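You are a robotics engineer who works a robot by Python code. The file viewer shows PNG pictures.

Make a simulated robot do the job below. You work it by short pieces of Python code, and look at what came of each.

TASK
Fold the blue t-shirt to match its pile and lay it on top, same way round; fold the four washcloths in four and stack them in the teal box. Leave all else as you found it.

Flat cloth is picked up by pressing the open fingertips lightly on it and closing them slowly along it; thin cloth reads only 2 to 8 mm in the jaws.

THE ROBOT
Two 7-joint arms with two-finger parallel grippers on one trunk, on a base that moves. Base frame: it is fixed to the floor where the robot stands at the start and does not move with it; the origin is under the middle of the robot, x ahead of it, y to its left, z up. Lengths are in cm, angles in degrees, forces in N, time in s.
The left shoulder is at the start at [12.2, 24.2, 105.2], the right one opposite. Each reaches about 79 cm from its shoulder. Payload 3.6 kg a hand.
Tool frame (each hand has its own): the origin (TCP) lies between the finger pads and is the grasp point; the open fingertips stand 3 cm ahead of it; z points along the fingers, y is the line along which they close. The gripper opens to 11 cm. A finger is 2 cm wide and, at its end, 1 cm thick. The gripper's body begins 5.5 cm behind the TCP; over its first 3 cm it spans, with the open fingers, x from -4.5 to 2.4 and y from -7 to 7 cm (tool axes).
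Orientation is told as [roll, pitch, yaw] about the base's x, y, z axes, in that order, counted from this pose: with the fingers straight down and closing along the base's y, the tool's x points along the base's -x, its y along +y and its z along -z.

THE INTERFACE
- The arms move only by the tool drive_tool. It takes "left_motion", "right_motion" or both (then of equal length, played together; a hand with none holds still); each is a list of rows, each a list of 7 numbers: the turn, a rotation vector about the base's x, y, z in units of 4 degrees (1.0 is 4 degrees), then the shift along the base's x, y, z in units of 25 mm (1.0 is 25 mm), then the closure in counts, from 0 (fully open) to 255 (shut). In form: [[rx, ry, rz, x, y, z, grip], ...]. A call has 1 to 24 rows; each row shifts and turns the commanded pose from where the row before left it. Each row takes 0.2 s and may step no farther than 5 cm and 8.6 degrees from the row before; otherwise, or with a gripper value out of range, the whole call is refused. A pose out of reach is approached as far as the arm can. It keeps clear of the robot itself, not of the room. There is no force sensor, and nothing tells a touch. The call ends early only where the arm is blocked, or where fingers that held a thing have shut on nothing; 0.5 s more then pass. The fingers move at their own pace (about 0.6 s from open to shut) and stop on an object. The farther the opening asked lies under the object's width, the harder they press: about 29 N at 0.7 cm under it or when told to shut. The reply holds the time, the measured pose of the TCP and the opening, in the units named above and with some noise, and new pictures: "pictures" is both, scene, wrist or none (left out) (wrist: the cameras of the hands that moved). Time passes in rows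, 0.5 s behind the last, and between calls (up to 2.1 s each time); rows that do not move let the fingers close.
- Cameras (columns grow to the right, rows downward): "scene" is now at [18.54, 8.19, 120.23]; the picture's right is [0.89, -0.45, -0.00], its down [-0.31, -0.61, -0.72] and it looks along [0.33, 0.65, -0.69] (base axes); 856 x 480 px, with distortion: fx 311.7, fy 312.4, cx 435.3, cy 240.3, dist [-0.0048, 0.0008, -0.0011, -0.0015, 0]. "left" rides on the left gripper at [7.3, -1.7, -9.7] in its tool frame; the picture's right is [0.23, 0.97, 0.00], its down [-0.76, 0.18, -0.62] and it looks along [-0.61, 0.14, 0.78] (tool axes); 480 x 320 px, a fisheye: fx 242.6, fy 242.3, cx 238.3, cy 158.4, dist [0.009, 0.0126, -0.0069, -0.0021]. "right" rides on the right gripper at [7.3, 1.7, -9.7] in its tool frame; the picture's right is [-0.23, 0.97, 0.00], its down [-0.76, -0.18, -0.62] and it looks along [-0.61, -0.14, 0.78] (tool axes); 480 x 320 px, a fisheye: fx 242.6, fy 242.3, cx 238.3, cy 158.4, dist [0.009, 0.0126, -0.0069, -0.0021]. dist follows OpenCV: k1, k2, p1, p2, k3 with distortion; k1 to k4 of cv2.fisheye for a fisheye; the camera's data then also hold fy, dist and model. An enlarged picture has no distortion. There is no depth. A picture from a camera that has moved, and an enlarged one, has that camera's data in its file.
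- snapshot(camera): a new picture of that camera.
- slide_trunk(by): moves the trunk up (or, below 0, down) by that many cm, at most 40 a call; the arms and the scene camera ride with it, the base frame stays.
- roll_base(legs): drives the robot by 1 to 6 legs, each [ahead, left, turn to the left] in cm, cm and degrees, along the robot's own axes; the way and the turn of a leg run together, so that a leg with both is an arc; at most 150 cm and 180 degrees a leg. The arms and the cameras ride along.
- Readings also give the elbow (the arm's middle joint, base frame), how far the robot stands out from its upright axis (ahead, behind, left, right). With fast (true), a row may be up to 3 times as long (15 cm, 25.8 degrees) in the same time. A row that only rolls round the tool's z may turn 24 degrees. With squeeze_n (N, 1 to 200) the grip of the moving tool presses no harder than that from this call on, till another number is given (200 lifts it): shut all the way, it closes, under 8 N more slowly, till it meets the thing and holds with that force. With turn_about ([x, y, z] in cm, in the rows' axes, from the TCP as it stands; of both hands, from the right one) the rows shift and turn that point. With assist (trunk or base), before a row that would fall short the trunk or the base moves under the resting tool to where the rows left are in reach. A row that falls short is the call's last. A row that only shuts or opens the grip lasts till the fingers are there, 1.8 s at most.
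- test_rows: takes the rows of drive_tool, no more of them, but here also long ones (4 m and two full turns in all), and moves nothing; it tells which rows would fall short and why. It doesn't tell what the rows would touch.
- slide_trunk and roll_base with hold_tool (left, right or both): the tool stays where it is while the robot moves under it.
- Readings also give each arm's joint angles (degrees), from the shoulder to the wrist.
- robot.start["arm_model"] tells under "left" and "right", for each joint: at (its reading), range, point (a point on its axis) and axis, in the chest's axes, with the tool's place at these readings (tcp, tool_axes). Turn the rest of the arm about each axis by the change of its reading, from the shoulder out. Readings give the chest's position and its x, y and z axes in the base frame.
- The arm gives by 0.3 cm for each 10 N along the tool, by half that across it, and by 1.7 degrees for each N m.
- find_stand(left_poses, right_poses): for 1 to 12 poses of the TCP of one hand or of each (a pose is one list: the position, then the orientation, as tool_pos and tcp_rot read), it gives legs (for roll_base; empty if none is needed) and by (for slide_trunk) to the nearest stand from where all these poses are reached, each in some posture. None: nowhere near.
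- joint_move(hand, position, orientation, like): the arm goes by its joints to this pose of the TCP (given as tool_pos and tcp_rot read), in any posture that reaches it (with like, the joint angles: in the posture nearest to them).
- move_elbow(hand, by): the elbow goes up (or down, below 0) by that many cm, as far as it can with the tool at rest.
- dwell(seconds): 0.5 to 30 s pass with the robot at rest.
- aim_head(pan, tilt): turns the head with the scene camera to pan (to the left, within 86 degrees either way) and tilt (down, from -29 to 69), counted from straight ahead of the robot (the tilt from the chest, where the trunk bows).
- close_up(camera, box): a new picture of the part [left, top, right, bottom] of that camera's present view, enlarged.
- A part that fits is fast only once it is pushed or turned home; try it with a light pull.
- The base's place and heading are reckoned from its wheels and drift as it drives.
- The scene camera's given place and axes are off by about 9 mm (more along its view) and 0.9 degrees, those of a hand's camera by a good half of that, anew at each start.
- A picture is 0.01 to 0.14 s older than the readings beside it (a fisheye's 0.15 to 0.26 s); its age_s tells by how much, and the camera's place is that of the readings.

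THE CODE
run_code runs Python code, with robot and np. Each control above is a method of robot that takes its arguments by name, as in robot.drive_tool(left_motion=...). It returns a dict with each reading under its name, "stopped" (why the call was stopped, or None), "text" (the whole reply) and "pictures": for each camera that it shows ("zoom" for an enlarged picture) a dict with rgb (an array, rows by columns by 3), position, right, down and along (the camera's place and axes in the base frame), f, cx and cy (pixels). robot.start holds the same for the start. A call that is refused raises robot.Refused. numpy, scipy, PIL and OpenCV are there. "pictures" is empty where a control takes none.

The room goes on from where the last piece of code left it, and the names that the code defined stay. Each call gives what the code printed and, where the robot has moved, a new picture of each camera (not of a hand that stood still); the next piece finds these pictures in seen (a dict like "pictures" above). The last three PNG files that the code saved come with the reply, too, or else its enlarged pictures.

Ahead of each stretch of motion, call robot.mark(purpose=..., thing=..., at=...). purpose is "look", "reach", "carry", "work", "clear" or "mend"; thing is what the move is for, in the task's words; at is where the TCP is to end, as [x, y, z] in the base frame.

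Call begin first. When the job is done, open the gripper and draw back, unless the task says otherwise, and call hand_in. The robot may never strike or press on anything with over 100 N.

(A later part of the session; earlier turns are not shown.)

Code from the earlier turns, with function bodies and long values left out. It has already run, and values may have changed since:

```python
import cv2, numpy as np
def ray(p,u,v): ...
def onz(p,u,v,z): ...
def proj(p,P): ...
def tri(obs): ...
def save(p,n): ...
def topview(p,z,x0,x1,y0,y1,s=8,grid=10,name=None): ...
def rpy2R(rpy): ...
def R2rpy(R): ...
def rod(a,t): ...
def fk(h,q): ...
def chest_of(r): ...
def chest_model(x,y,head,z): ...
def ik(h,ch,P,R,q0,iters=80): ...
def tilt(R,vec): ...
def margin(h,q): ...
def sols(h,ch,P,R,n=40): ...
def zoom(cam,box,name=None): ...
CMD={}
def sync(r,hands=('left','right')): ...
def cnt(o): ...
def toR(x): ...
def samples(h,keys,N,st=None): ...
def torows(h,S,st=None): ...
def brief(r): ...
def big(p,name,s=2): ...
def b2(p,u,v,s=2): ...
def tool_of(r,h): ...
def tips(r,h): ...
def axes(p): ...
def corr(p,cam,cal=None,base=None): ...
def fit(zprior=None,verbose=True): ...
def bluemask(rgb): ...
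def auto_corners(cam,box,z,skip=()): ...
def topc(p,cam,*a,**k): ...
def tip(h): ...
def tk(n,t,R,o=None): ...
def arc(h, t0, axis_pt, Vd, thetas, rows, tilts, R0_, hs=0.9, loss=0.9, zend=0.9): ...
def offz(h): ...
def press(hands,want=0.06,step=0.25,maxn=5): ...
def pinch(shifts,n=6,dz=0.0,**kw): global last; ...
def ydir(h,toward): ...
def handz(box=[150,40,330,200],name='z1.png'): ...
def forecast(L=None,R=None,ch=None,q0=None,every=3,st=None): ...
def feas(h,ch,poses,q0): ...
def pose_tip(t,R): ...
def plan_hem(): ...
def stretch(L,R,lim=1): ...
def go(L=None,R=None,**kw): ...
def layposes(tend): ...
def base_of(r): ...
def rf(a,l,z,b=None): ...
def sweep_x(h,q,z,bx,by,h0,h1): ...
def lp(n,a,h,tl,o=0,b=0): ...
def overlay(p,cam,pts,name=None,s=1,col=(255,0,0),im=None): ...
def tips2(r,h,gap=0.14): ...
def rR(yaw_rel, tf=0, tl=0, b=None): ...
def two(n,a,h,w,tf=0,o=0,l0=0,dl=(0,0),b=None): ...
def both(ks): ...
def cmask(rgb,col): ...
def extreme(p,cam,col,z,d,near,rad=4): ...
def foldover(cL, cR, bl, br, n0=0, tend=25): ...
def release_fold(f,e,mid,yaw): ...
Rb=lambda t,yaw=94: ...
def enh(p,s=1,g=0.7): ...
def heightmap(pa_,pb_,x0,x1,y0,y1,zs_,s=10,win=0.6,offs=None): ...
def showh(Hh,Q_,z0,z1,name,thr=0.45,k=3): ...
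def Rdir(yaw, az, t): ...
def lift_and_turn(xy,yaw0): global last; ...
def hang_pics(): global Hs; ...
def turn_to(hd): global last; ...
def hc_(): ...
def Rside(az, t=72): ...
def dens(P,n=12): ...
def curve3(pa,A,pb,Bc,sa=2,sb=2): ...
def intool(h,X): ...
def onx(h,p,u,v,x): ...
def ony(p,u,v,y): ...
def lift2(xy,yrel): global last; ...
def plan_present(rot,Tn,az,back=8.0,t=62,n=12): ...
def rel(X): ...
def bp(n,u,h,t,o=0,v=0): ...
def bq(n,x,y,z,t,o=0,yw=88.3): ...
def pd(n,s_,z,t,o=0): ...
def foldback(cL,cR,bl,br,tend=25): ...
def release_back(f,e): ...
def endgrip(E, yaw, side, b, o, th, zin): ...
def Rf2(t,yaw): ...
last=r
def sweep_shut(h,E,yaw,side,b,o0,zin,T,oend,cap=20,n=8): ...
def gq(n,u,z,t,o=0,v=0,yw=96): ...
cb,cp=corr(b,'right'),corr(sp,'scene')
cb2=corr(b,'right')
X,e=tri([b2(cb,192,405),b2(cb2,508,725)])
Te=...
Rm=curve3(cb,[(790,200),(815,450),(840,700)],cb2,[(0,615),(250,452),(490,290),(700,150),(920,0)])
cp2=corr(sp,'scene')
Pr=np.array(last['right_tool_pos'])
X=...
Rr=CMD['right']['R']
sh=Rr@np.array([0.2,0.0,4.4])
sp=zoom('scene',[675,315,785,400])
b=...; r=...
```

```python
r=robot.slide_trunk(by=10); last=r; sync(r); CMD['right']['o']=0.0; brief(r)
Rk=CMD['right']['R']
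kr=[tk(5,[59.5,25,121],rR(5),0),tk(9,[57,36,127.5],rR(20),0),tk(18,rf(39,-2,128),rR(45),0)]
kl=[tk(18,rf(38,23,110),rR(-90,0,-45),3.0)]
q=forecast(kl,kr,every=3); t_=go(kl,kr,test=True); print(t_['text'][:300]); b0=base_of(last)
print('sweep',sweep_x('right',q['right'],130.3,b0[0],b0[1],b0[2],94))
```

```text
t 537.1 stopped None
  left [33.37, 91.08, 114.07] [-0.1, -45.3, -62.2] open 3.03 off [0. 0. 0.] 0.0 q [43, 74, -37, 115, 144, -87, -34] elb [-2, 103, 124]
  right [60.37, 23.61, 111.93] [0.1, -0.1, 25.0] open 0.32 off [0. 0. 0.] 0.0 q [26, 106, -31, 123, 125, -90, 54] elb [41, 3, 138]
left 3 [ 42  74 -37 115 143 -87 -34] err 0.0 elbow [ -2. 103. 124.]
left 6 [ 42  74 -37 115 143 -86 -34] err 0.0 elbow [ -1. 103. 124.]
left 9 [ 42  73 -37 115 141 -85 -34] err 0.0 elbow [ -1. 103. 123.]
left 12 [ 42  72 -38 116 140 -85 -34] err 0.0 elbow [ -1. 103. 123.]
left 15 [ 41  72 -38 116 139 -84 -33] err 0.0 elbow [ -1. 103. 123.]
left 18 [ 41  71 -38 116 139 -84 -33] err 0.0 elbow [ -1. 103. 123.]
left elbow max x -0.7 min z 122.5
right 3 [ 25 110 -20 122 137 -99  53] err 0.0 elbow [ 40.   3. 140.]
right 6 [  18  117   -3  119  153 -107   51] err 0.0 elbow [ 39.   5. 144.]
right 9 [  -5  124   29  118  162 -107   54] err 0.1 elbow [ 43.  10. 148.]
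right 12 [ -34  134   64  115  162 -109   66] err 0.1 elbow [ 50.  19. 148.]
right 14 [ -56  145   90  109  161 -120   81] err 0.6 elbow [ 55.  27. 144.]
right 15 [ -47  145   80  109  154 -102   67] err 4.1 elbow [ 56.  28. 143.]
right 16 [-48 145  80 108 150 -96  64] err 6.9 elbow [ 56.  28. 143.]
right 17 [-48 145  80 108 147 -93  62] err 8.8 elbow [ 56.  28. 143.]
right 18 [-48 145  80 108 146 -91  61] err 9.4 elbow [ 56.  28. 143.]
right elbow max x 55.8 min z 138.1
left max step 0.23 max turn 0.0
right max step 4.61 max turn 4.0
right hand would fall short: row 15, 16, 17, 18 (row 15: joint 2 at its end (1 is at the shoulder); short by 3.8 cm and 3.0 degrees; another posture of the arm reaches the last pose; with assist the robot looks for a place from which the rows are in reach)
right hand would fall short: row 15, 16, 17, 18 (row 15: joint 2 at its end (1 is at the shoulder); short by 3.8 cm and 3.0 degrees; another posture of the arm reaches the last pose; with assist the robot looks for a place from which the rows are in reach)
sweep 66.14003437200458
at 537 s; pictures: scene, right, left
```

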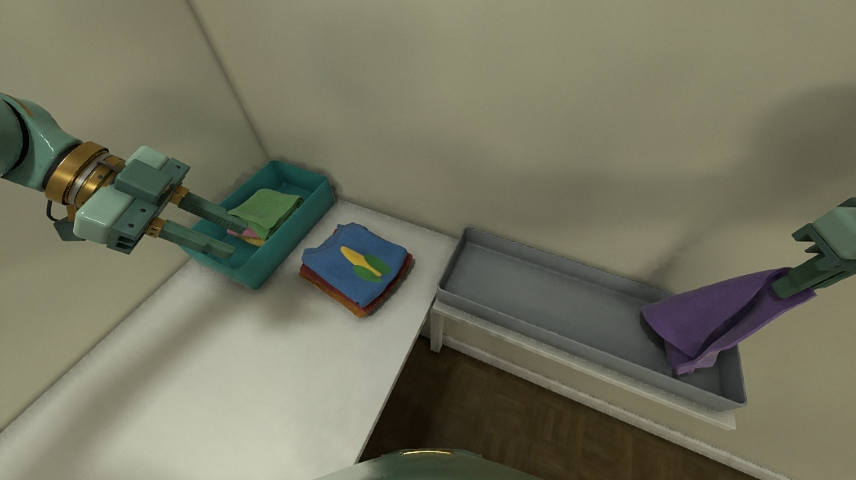

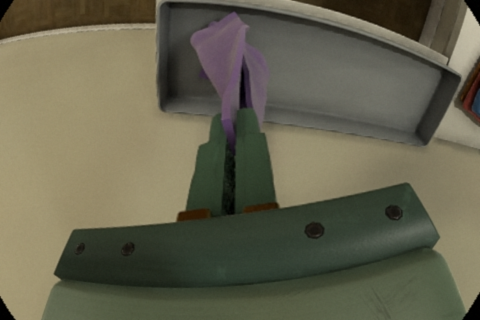

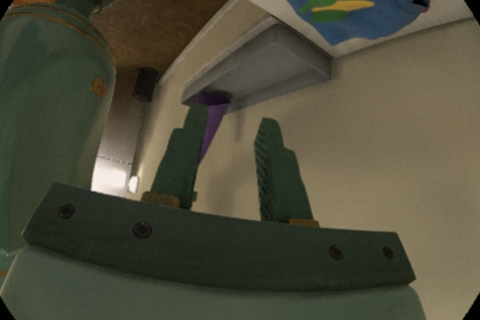

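```python
r=robot.move_elbow(hand='right',by=-6); last=r; brief(r)
kr=[tk(5,[59,36,112],rR(10),0),tk(9,[56.5,47,120],rR(22),0),tk(12,[53,55,126],rR(32),0),tk(17,rf(39,-2,128),rR(45),0)]
kl=[tk(17,rf(38,23,110),rR(-90,0,-45),3.0)]
q=forecast(None,kr,every=2); t_=go(kl,kr,test=True); print(t_['text'][:300]); b0=base_of(last)
print('sweep',sweep_x('right',q['right'],130.3,b0[0],b0[1],b0[2],94))
```

```text
t 540.2 stopped None
  left [33.32, 91.06, 114.18] [0.0, -45.3, -62.3] open 3.03 off [-0.05 -0.02  0.11] 0.1 q [43, 75, -37, 115, 144, -87, -34] elb [-2, 103, 124]
  right [60.26, 23.61, 111.96] [0.0, -0.2, 25.1] open 0.32 off [-0.11  0.    0.03] 0.2 q [64, 98, -61, 123, 126, -105, 62] elb [41, 2, 132]
right 2 [  64   93  -59  125  128 -110   66] err 0.0 elbow [ 43.   3. 131.]
right 4 [  68   80  -56  126  134 -123   80] err 0.0 elbow [ 48.   7. 128.]
right 6 [  76   69  -59  125  143 -134   92] err 0.0 elbow [ 52.  12. 128.]
right 8 [  88   57  -65  121  153 -141  101] err 0.0 elbow [ 56.  17. 130.]
right 10 [  99   46  -69  115  161 -143  104] err 0.0 elbow [ 57.  23. 133.]
right 12 [ 110   36  -77  108  162 -136   97] err 0.0 elbow [ 57.  28. 139.]
right 14 [ 111   25  -76  101  162 -136   95] err 0.0 elbow [ 57.  34. 140.]
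right 16 [ 111   16  -75   95  161 -137   93] err 0.0 elbow [ 56.  39. 140.]
right 17 [ 111   14  -75   93  161 -137   92] err 0.0 elbow [ 55.  39. 140.]
right elbow max x 57.5 min z 127.5
left max step 0.24 max turn 0.0
right max step 3.77 max turn 3.4
every row is in reach
every row is in reach
sweep 63.00627529972209
at 540 s; pictures: scene
```

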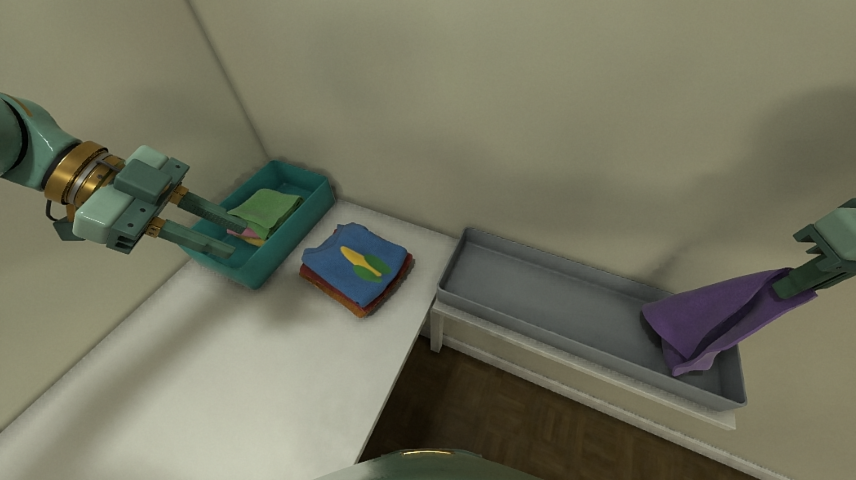

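```python
r=go(kl,kr)
sx=sweep_x('right',np.array(last['right_joint angles']),130.3,b0[0],b0[1],b0[2],95); print(sx)
if sx<68 and not r['stopped'] and r['right_opening']>0.15:
    turn_to(92.0); brief(last)
```

```text
t 544.9 stopped None
  left [34.25, 89.37, 112.21] [-0.1, -44.7, -62.8] open 3.03 off [0.01 0.04 0.09] 0.4 q [42, 71, -38, 116, 138, -84, -33] elb [-1, 103, 123]
  right [47.49, 65.62, 131.01] [0.0, 0.3, 72.0] open 0.32 off [-0.07 -0.07  0.01] 0.4 q [113, 15, -77, 94, 161, -134, 90] elb [55, 39, 141]
62.96046321835641
[12.12, 49.55, 94.5] None 3.03 0.32
t 548.3 stopped None
  left [-15.72, 85.5, 112.18] [-0.1, -44.7, 4.3] open 3.03 off [0. 0. 0.] 0.0 q [42, 71, -38, 116, 138, -84, -33] elb [-42, 59, 123]
  right [11.34, 88.49, 131.02] [0.0, 0.3, 139.1] open 0.32 off [0. 0. 0.] 0.0 q [113, 15, -77, 94, 161, -134, 90] elb [39, 85, 141]
at 548 s; pictures: scene, right, left
```

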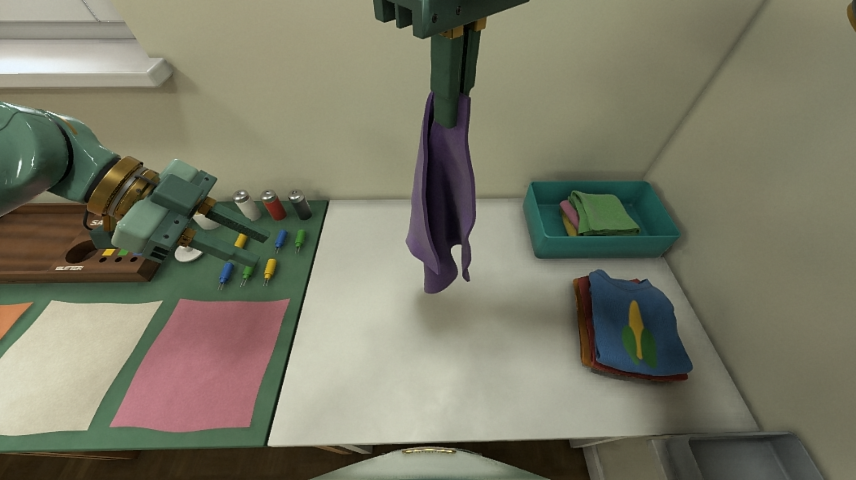

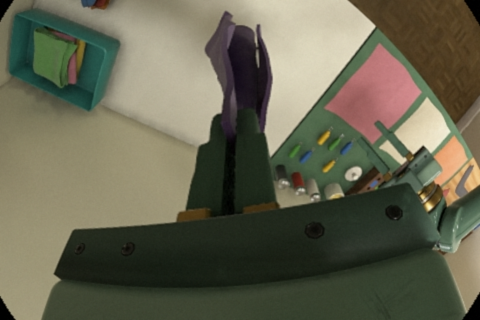

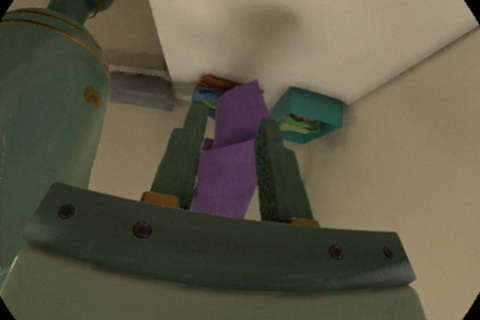

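```python
hang_pics()
```

```text
at 550 s; pictures: z1.png, z2.png, z3.png
```

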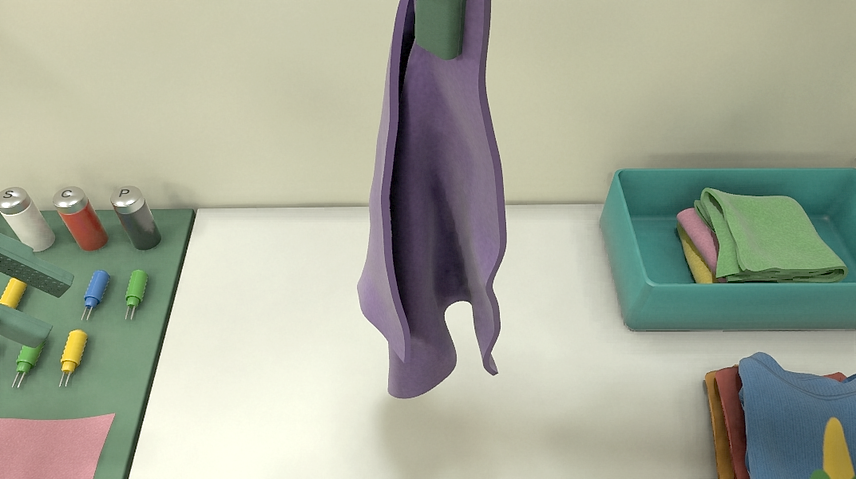

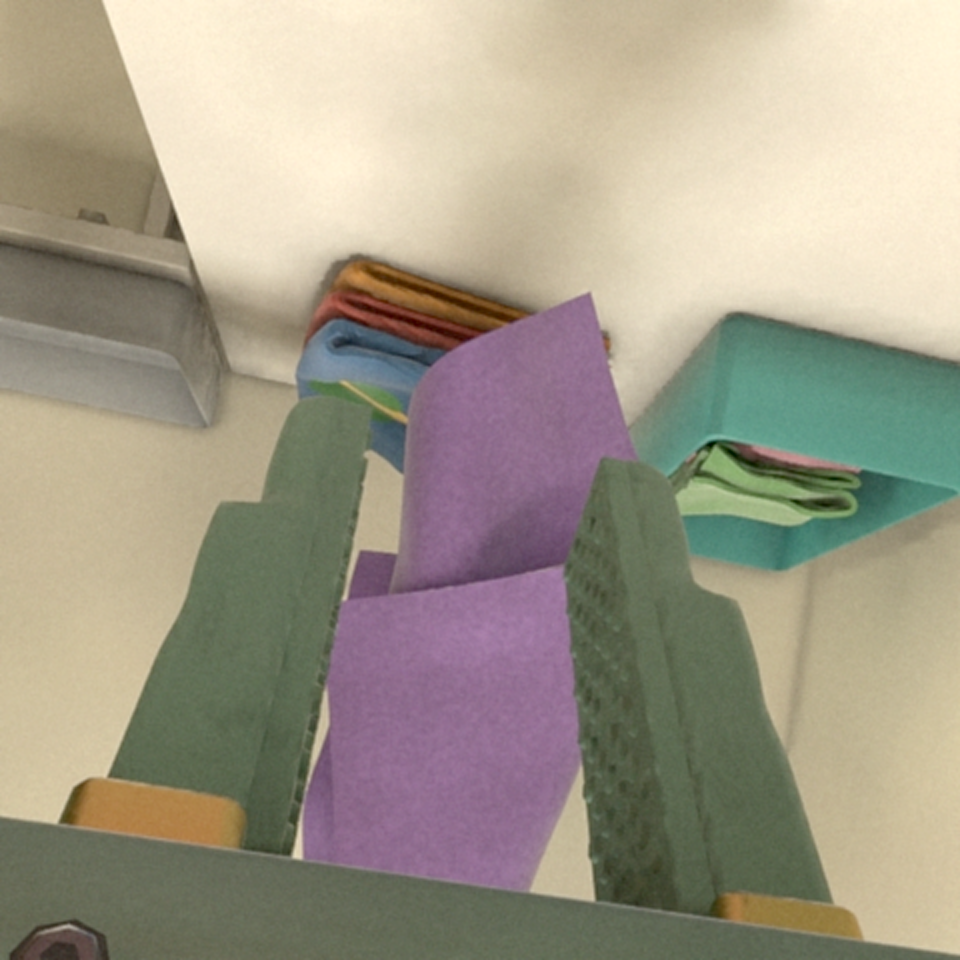

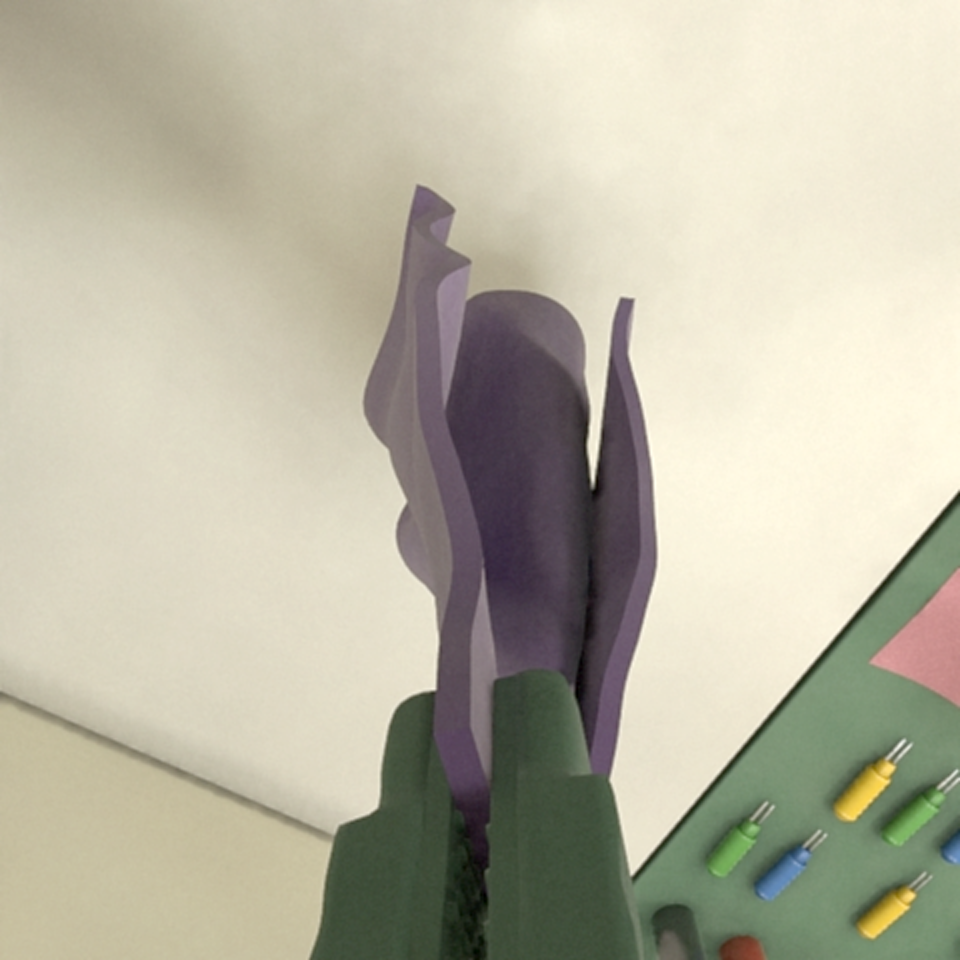

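```python
cs,cl,cr=hc_()
B,e=tri([(cs,404,361),b2(cl,343,601),b2(cr,627,299)]); print(B,e)
print(tri([(cs,404,361),b2(cl,343,601)]),tri([b2(cl,343,601),b2(cr,627,299)]))
print('other',tri([(cs,495,374),b2(cl,359,551),b2(cr,420,186)]))
T=tip('right'); print('T',T)
print('lower edge'); Lw=curve3(cl,[(400,593),(460,586),(520,575),(565,566)],cs,[(404,361),(390,340),(372,322),(362,310),(358,290)])
print('lower edge r'); Lw=curve3(cl,[(400,593),(460,586),(520,575)],cr,[(622,299),(610,360),(602,430),(596,490)])
print('upper edge'); U=curve3(cl,[(332,660),(330,720),(335,820)],cr,[(627,299),(622,350),(640,430),(648,520),(640,590),(620,680)])
```

```text
[  9.65  84.75 108.23] [0.38, 0.52, 0.18]
(array([  9.55,  84.84, 108.23]), [0.44, 0.44]) (array([  9.76,  84.9 , 108.4 ]), [0.32, 0.32])
other (array([ 15.9 ,  85.86, 105.15]), [0.27, 0.12, 0.29])
T [ 11.35  88.48 128.02]
lower edge
(400, 593) [ -4.   88.8 113.1] 4.26 0
(460, 586) [ -4.3  89.9 112.5] 3.94 0
(520, 575) [ -4.7  91.  111.8] 3.66 0
(565, 566) [ -5.   91.8 111.3] 3.45 0
lower edge r
(400, 593) [  8.5  87.1 108. ] 0.01 19
(460, 586) [  7.3  89.  107.5] 0.03 32
(520, 575) [  6.6  90.3 106.7] 0.62 36
upper edge
(332, 660) [  9.6  85.2 110.6] 0.01 10
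(330, 720) [  9.4  85.5 112.8] 0.02 16
(335, 820) [  8.8  86.3 116.2] 0.02 28
at 550 s; pictures: none, as the robot has not moved
```

```python
kl,kr,Bn=plan_present(-80,np.array([11.0,96,128]),35,back=6.5,t=78,n=13)
Rg=Rside(35,78); d=Rg[:,2]; n_=-Rg[:,0]
q=forecast(kl+[tk(18,Bn+2*d+0.95*n_,Rg,2.4)],kr,every=6)
t_=go(kl+[tk(18,Bn+2*d+0.95*n_,Rg,2.4)],kr,test=True); print(t_['text'][:400])
```

```text
B predicted [  7.03  97.03 108.21]
left 6 [ 29  70 -34 122 127 -54 -38] err 0.0 elbow [-42.  57. 121.]
left 12 [ 25  53 -40 125  83 -28 -15] err 0.0 elbow [-37.  60. 113.]
left 18 [ 31  32 -45 113  68 -35  -6] err 0.0 elbow [-28.  65. 107.]
left elbow max x -28.2 min z 107.0
right 6 [ 119   14  -87   85  158 -125  113] err 0.0 elbow [ 38.  84. 144.]
right 12 [ 123   11  -97   76  159 -118  136] err 0.0 elbow [ 37.  83. 146.]
right 18 [ 124   11  -98   75  159 -117  139] err 0.0 elbow [ 37.  83. 146.]
right elbow max x 38.7 min z 141.6
left max step 2.27 max turn 4.3
right max step 0.83 max turn 7.7
every row is in reach
every row is in reach
at 553 s; pictures: scene
```

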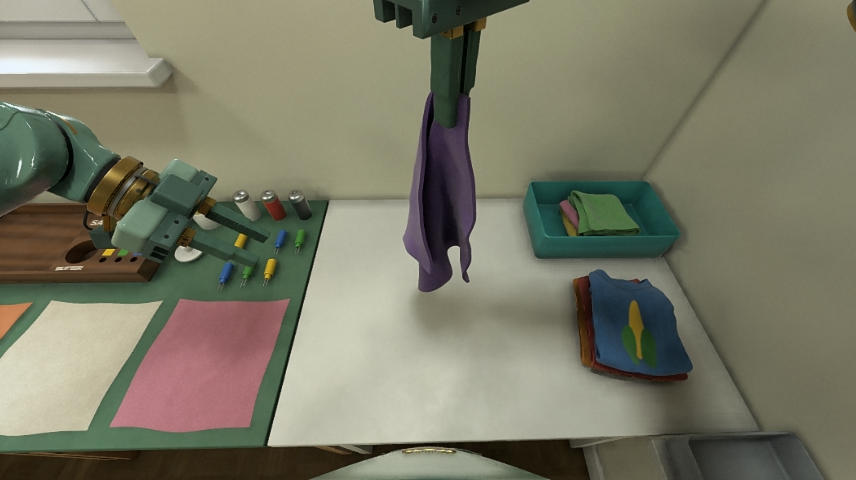

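```python
kl,kr,Bn=plan_present(-80,np.array([11.0,96,128]),35,back=7.0,t=78,n=13)
robot.mark(purpose='reach',thing='purple washcloth',at=[float(v) for v in Bn-1.0*d])
r=go(kl,kr)
```

```text
B predicted [  7.03  97.03 108.21]
t 556.4 stopped None
  left [-1.05, 91.37, 111.08] [-1.1, -77.9, 36.1] open 2.41 off [-0.07 -0.05 -0.01] 0.3 q [23, 49, -38, 126, 78, -30, -11] elb [-35, 59, 111]
  right [10.97, 96.08, 131.03] [0.1, 0.3, 59.0] open 0.32 off [-0.04  0.07  0.03] 0.1 q [125, 11, -100, 75, 160, -116, 138] elb [37, 83, 146]
at 556 s; pictures: scene, right, left
```

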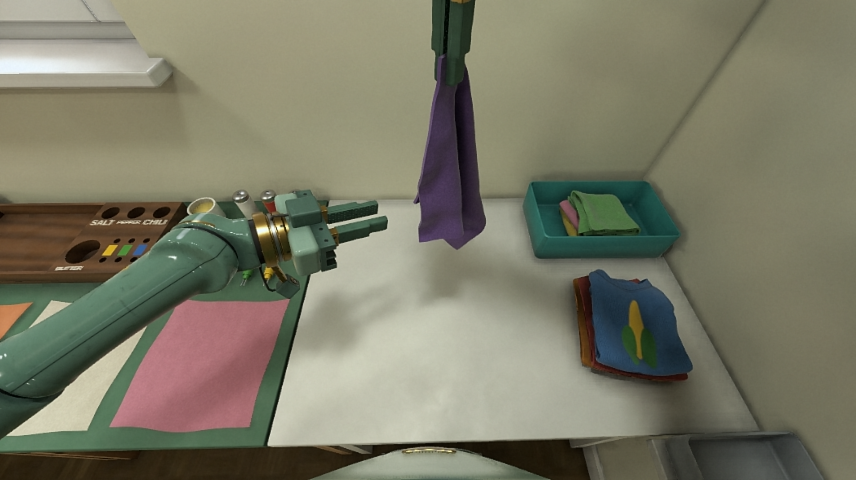

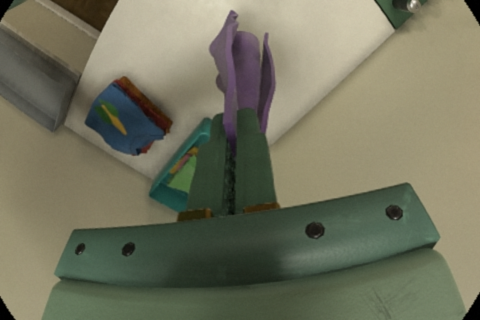

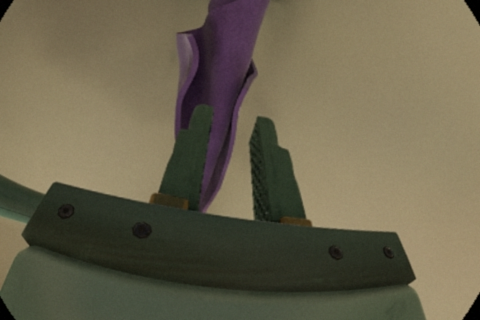

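```python
hang_pics()
```

```text
at 557 s; pictures: z1.png, z2.png, z3.png
```

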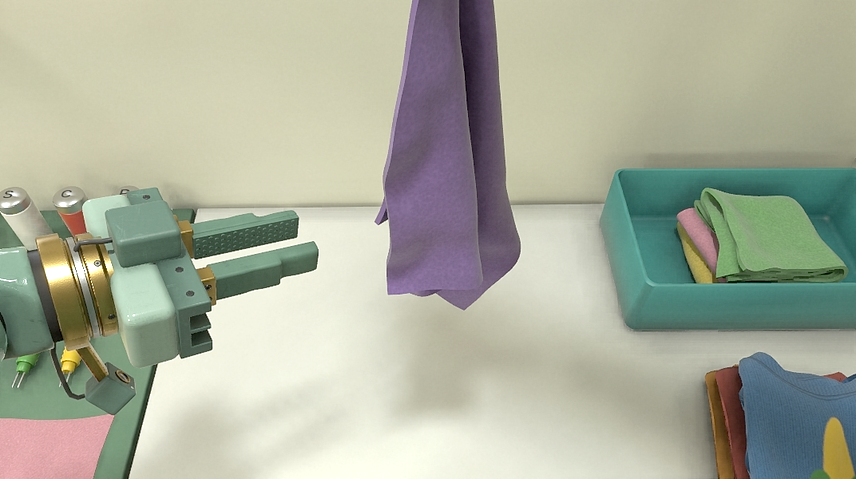

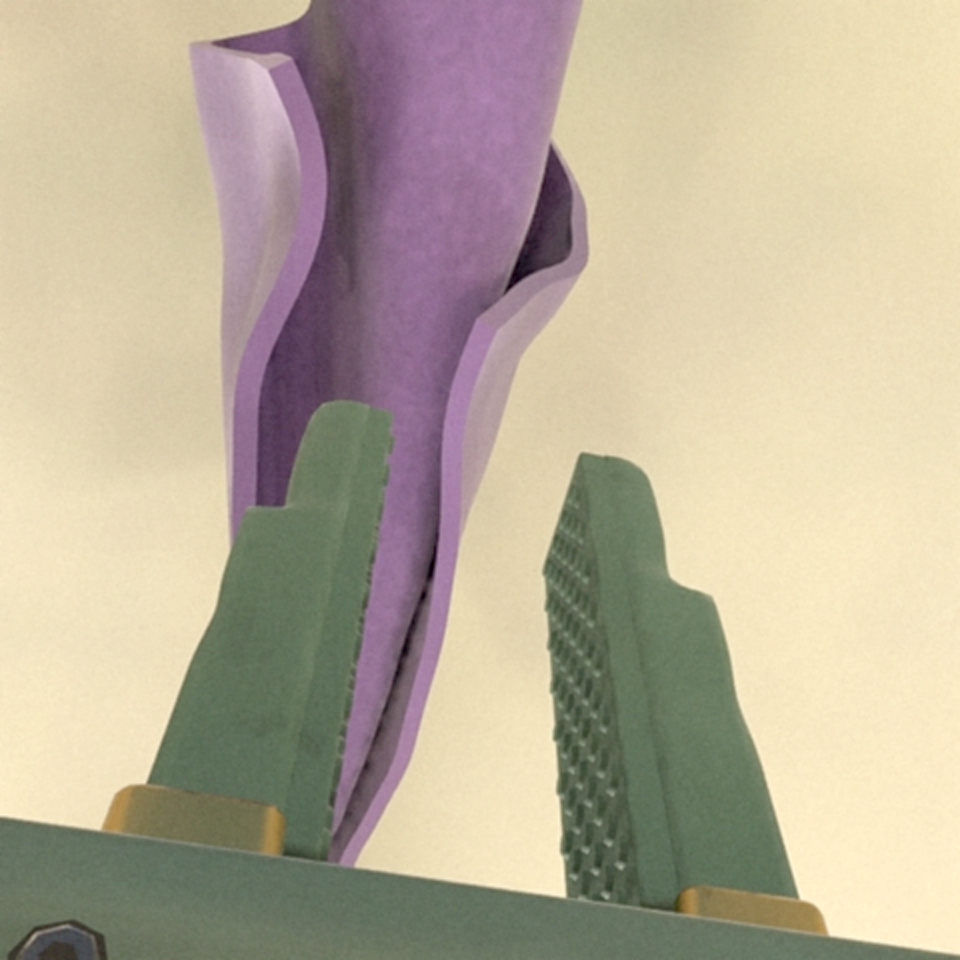

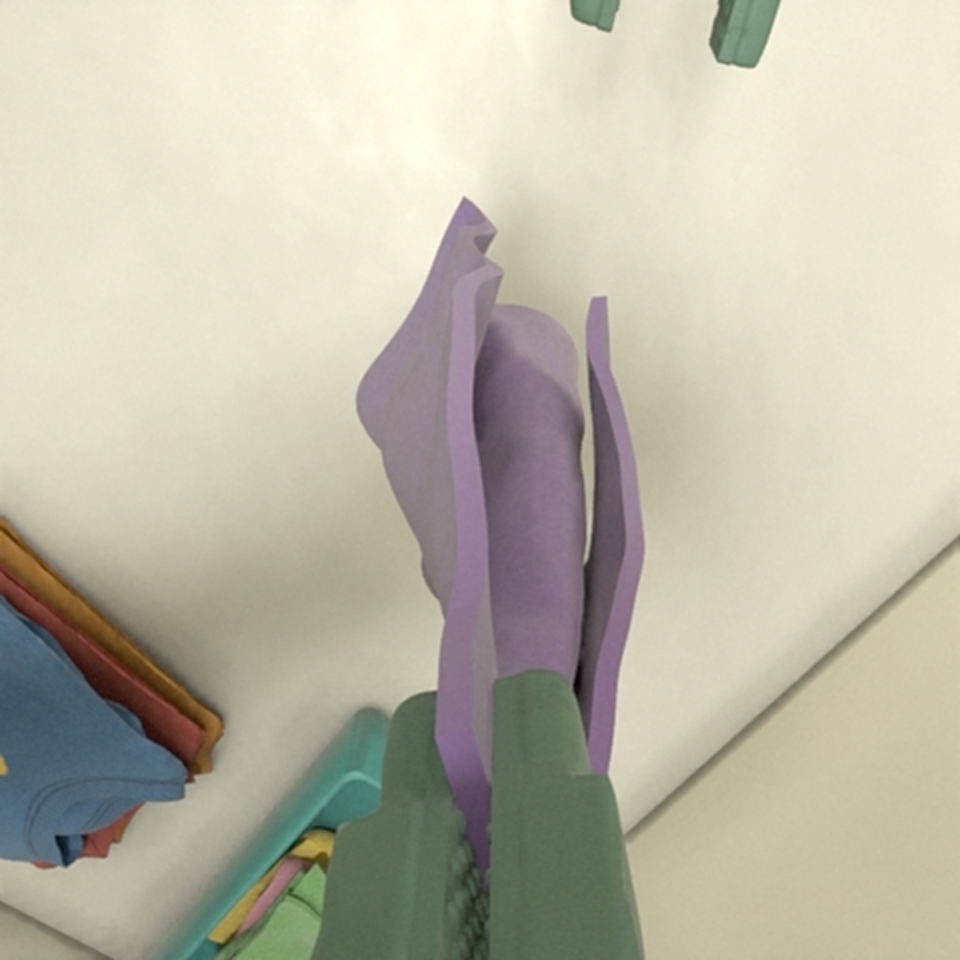

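```python
cs,cl,cr=hc_()
B,e=tri([(cs,378,223),b2(cl,486,321),b2(cr,599,297)]); print(B,e,intool('left',B))
print(tri([(cs,378,223),b2(cl,486,321)]),tri([b2(cl,486,321),b2(cr,599,297)]))
U=curve3(cl,[(465,380),(452,440),(450,520)],cr,[(599,297),(598,350),(620,430),(633,520),(628,590)])
for X in U: print(intool('left',X))
Lw=curve3(cl,[(520,287),(560,268)],cr,[(590,297),(588,360),(593,430),(592,520),(585,570)])
for X in Lw: print(intool('left',X))
hang_pics()
```

```text
[  6.8   96.34 108.84] [0.44, 0.53, 0.51] [ 0.25 -0.43  9.54]
(array([  6.4 ,  96.26, 108.79]), [0.37, 0.37]) (array([  7.03,  96.58, 109.08]), [0.43, 0.43])
(465, 380) [  8.6  98.2 110.8] 0.0 20
(452, 440) [  8.6  98.2 112.1] 0.0 22
(450, 520) [  9.3  99.1 114.4] 0.01 32
[-2.18  0.01 11.64]
[-3.52 -0.01 11.34]
[-5.97  0.39 11.96]
(520, 287) [ 11.4 101.  109. ] 0.31 36
(560, 268) [ 11.3 101.6 108.3] 0.7 36
[-1.26  0.79 15.82]
[-0.64  1.28 16.15]
at 557 s; pictures: z1.png, z2.png, z3.png
```

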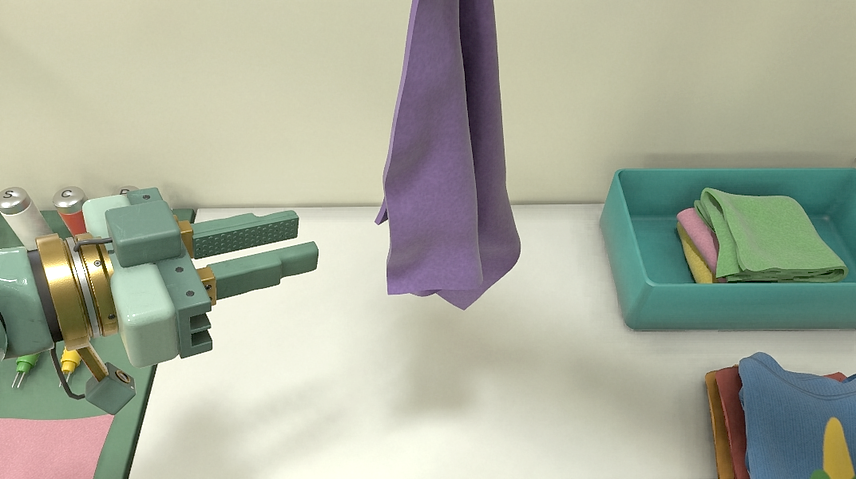

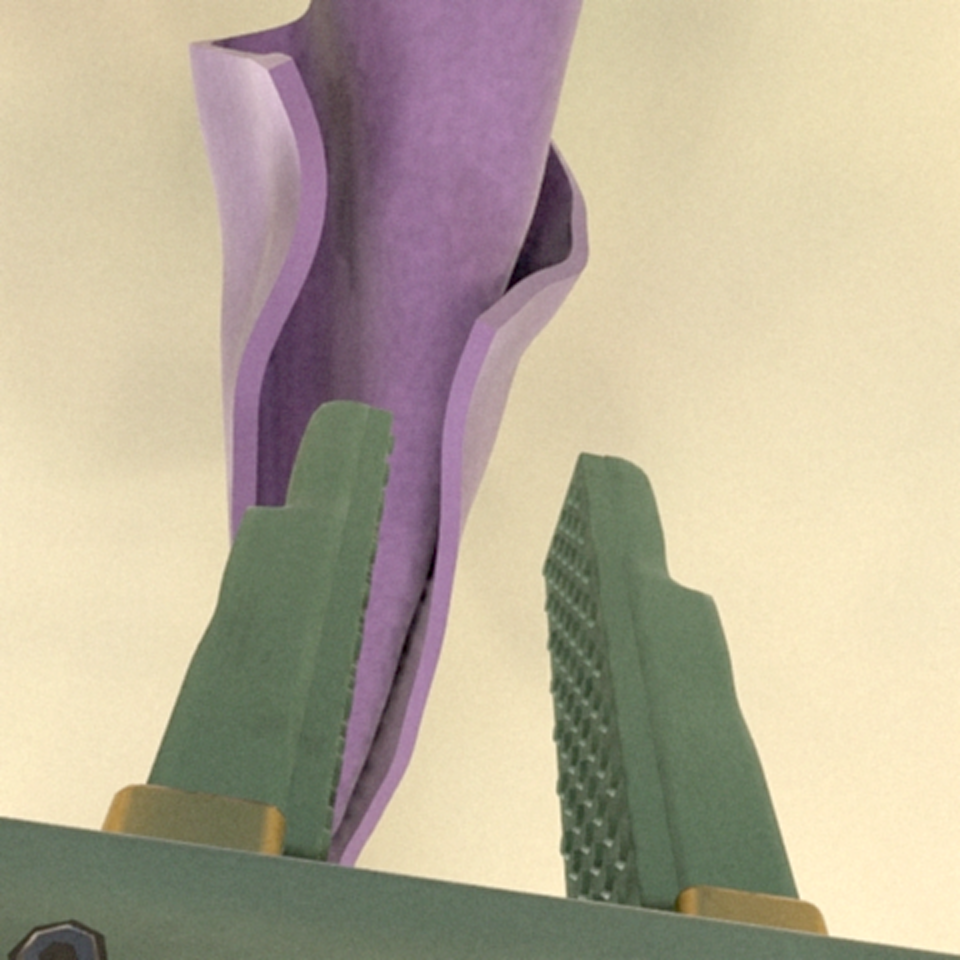

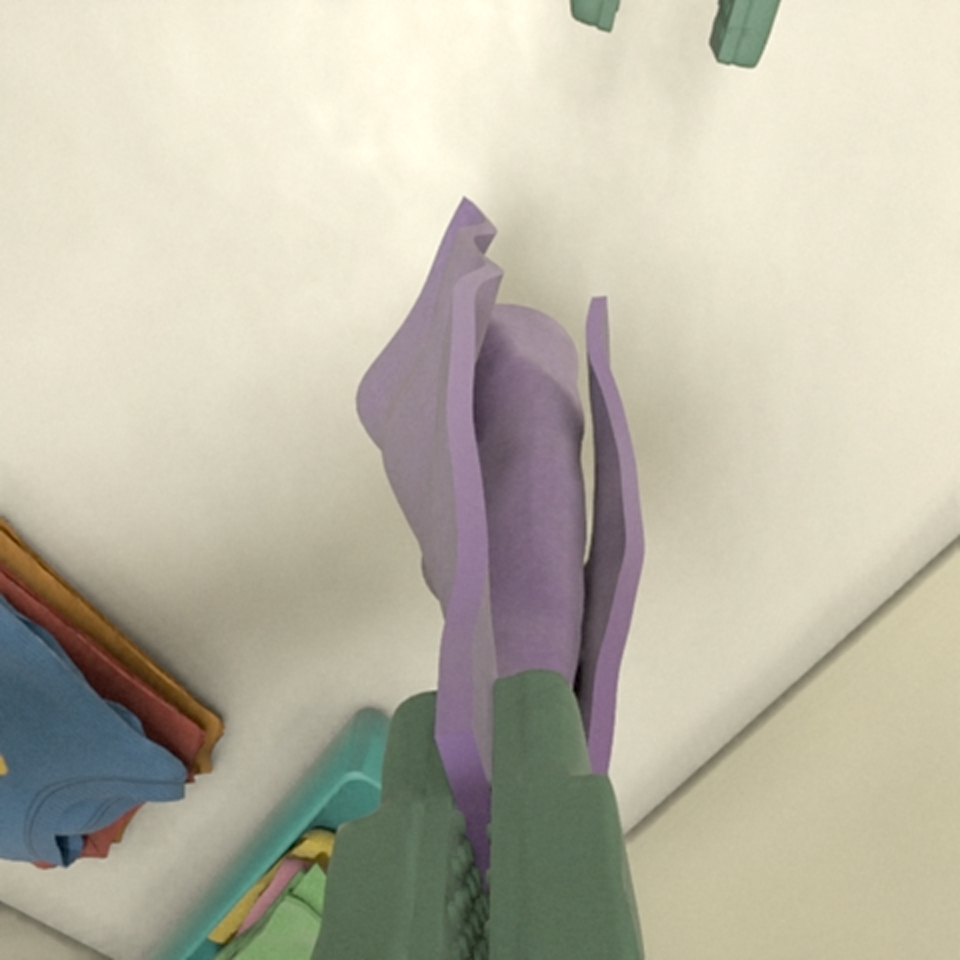

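```python
Rl=CMD['left']['R']; Rg=Rside(38,78); d=Rg[:,2]; n_=-Rg[:,0]
B=np.array([6.7,96.35,108.85]); tg=B+2.0*d+0.95*n_+0.3*Rg[:,1]
r=go([tk(6,tg-3.6*d,Rg,2.2)],None)
hang_pics()
```

```text
t 558.6 stopped None
  left [3.02, 93.96, 110.62] [-0.6, -78.1, 38.4] open 2.12 off [-0.11  0.02 -0.12] 0.2 q [24, 37, -38, 122, 64, -37, 0] elb [-31, 62, 107]
  right [10.98, 96.08, 131.04] [0.1, 0.3, 59.0] open 0.32 off [-0.03  0.07  0.04] 0.1 q [125, 11, -100, 75, 160, -116, 138] elb [37, 83, 146]
at 559 s; pictures: scene, left, z1.png, z2.png, z3.png
```

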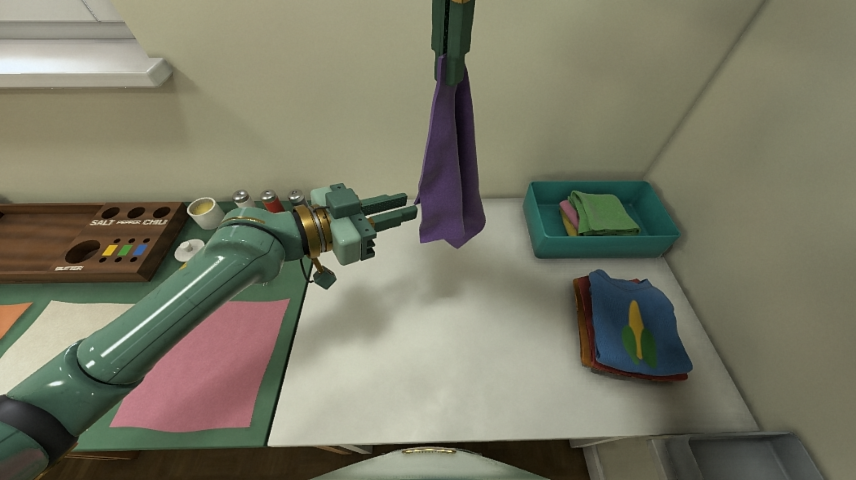

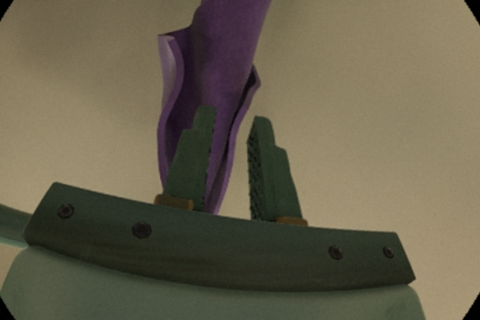

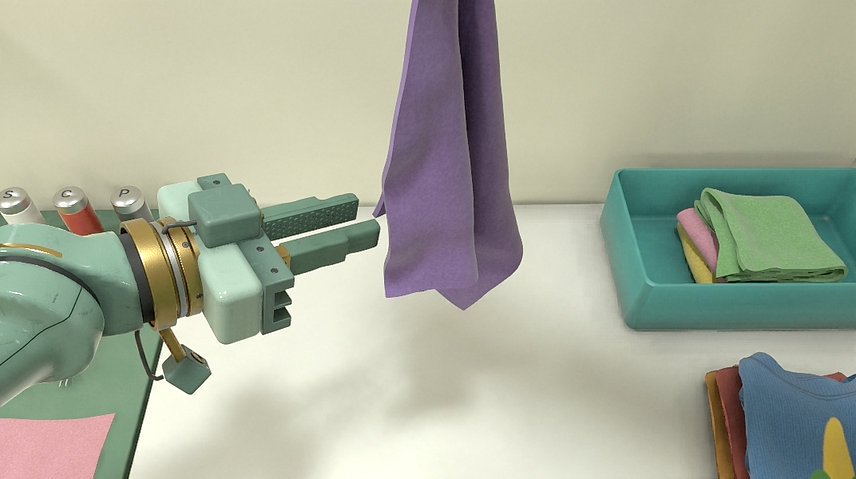

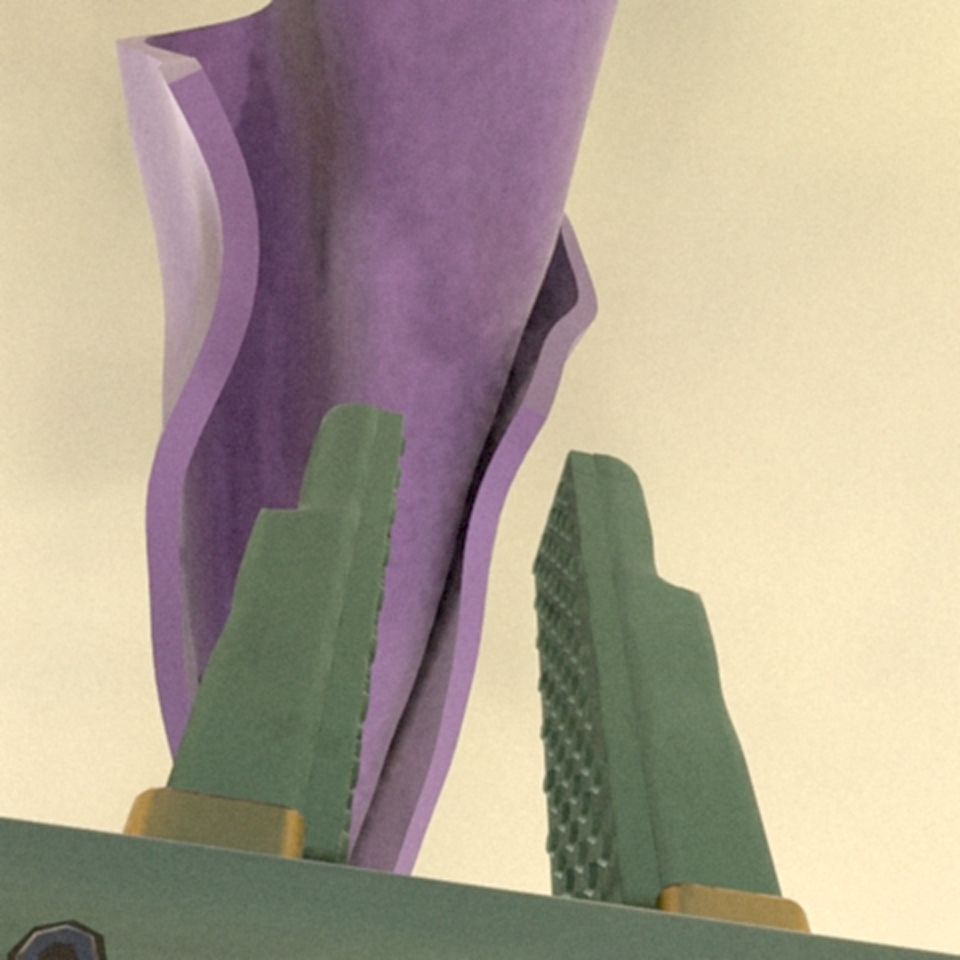

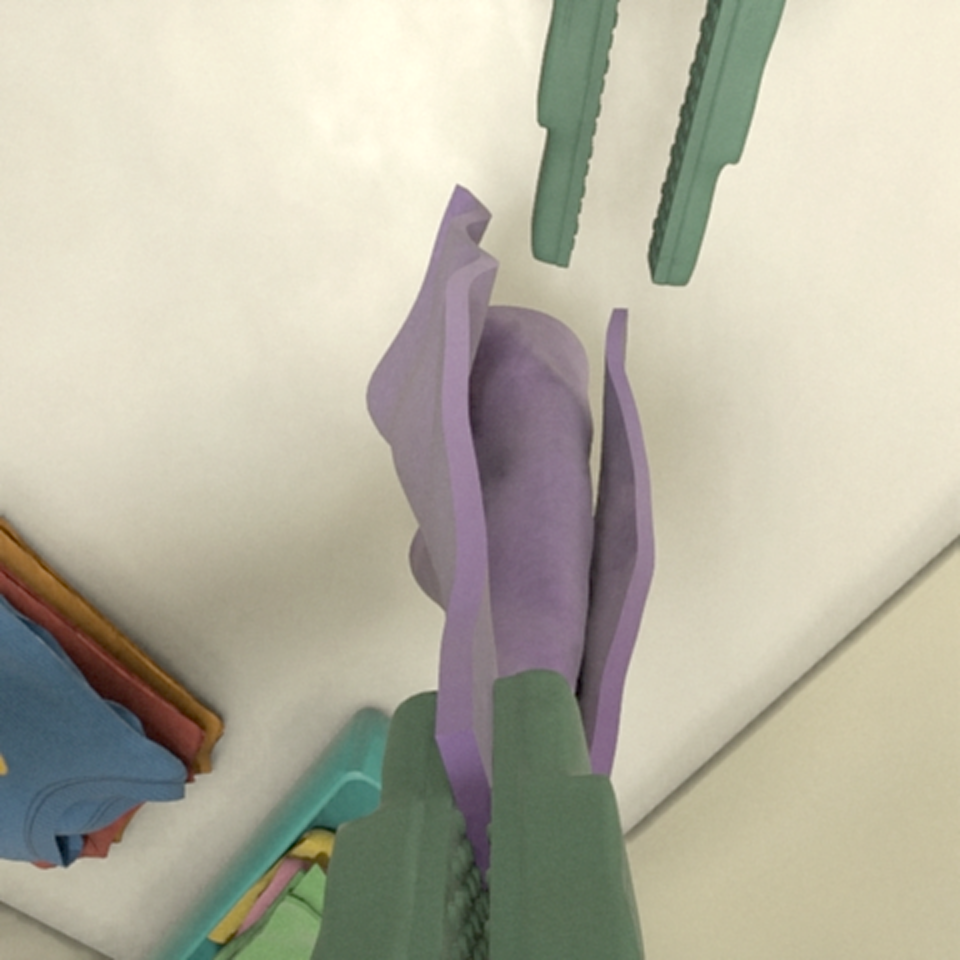

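```python
cs,cl,cr=hc_()
Rl_=rpy2R(last['left_tcp_rot']); Pl=np.array(last['left_tool_pos']); o=last['left_opening']/2
pa=proj(cr,Pl+Rl_@np.array([-1,-o,3]))[0]*2; pb=proj(cr,Pl+Rl_@np.array([-1,o,3]))[0]*2; print(pa,pb)
off=((pa-[568,267])+(pb-[653,282]))/2; print(off)
B,e=tri([b2(cl,535,412),b2(cr,619+off[0],310+off[1])]); bt=intool('left',B); print(B,e,bt)
```

```text
[606.42 236.45] [688.36 248.73]
[ 36.89 -31.91]
[  5.86  97.04 109.04] [0.04, 0.04] [0.69 0.7  4.37]
at 559 s; pictures: none, as the robot has not moved
```

```python
Rl=CMD['left']['R']; sh=Rl@np.array([-0.25,0.45,3.35])
r=go([(4,CMD['left']['p']+sh,Rl,2.2)],None)
hang_pics()
```

```text
t 560.4 stopped None
  left [5.4, 96.36, 110.22] [-1.0, -78.1, 38.7] open 2.12 off [-0.07  0.02 -0.06] 0.4 q [28, 32, -41, 116, 63, -38, -1] elb [-28, 64, 106]
  right [10.98, 96.07, 131.04] [0.1, 0.3, 59.0] open 0.32 off [-0.03  0.06  0.04] 0.1 q [125, 11, -100, 75, 160, -116, 138] elb [37, 83, 146]
at 561 s; pictures: scene, left, z1.png, z2.png, z3.png
```

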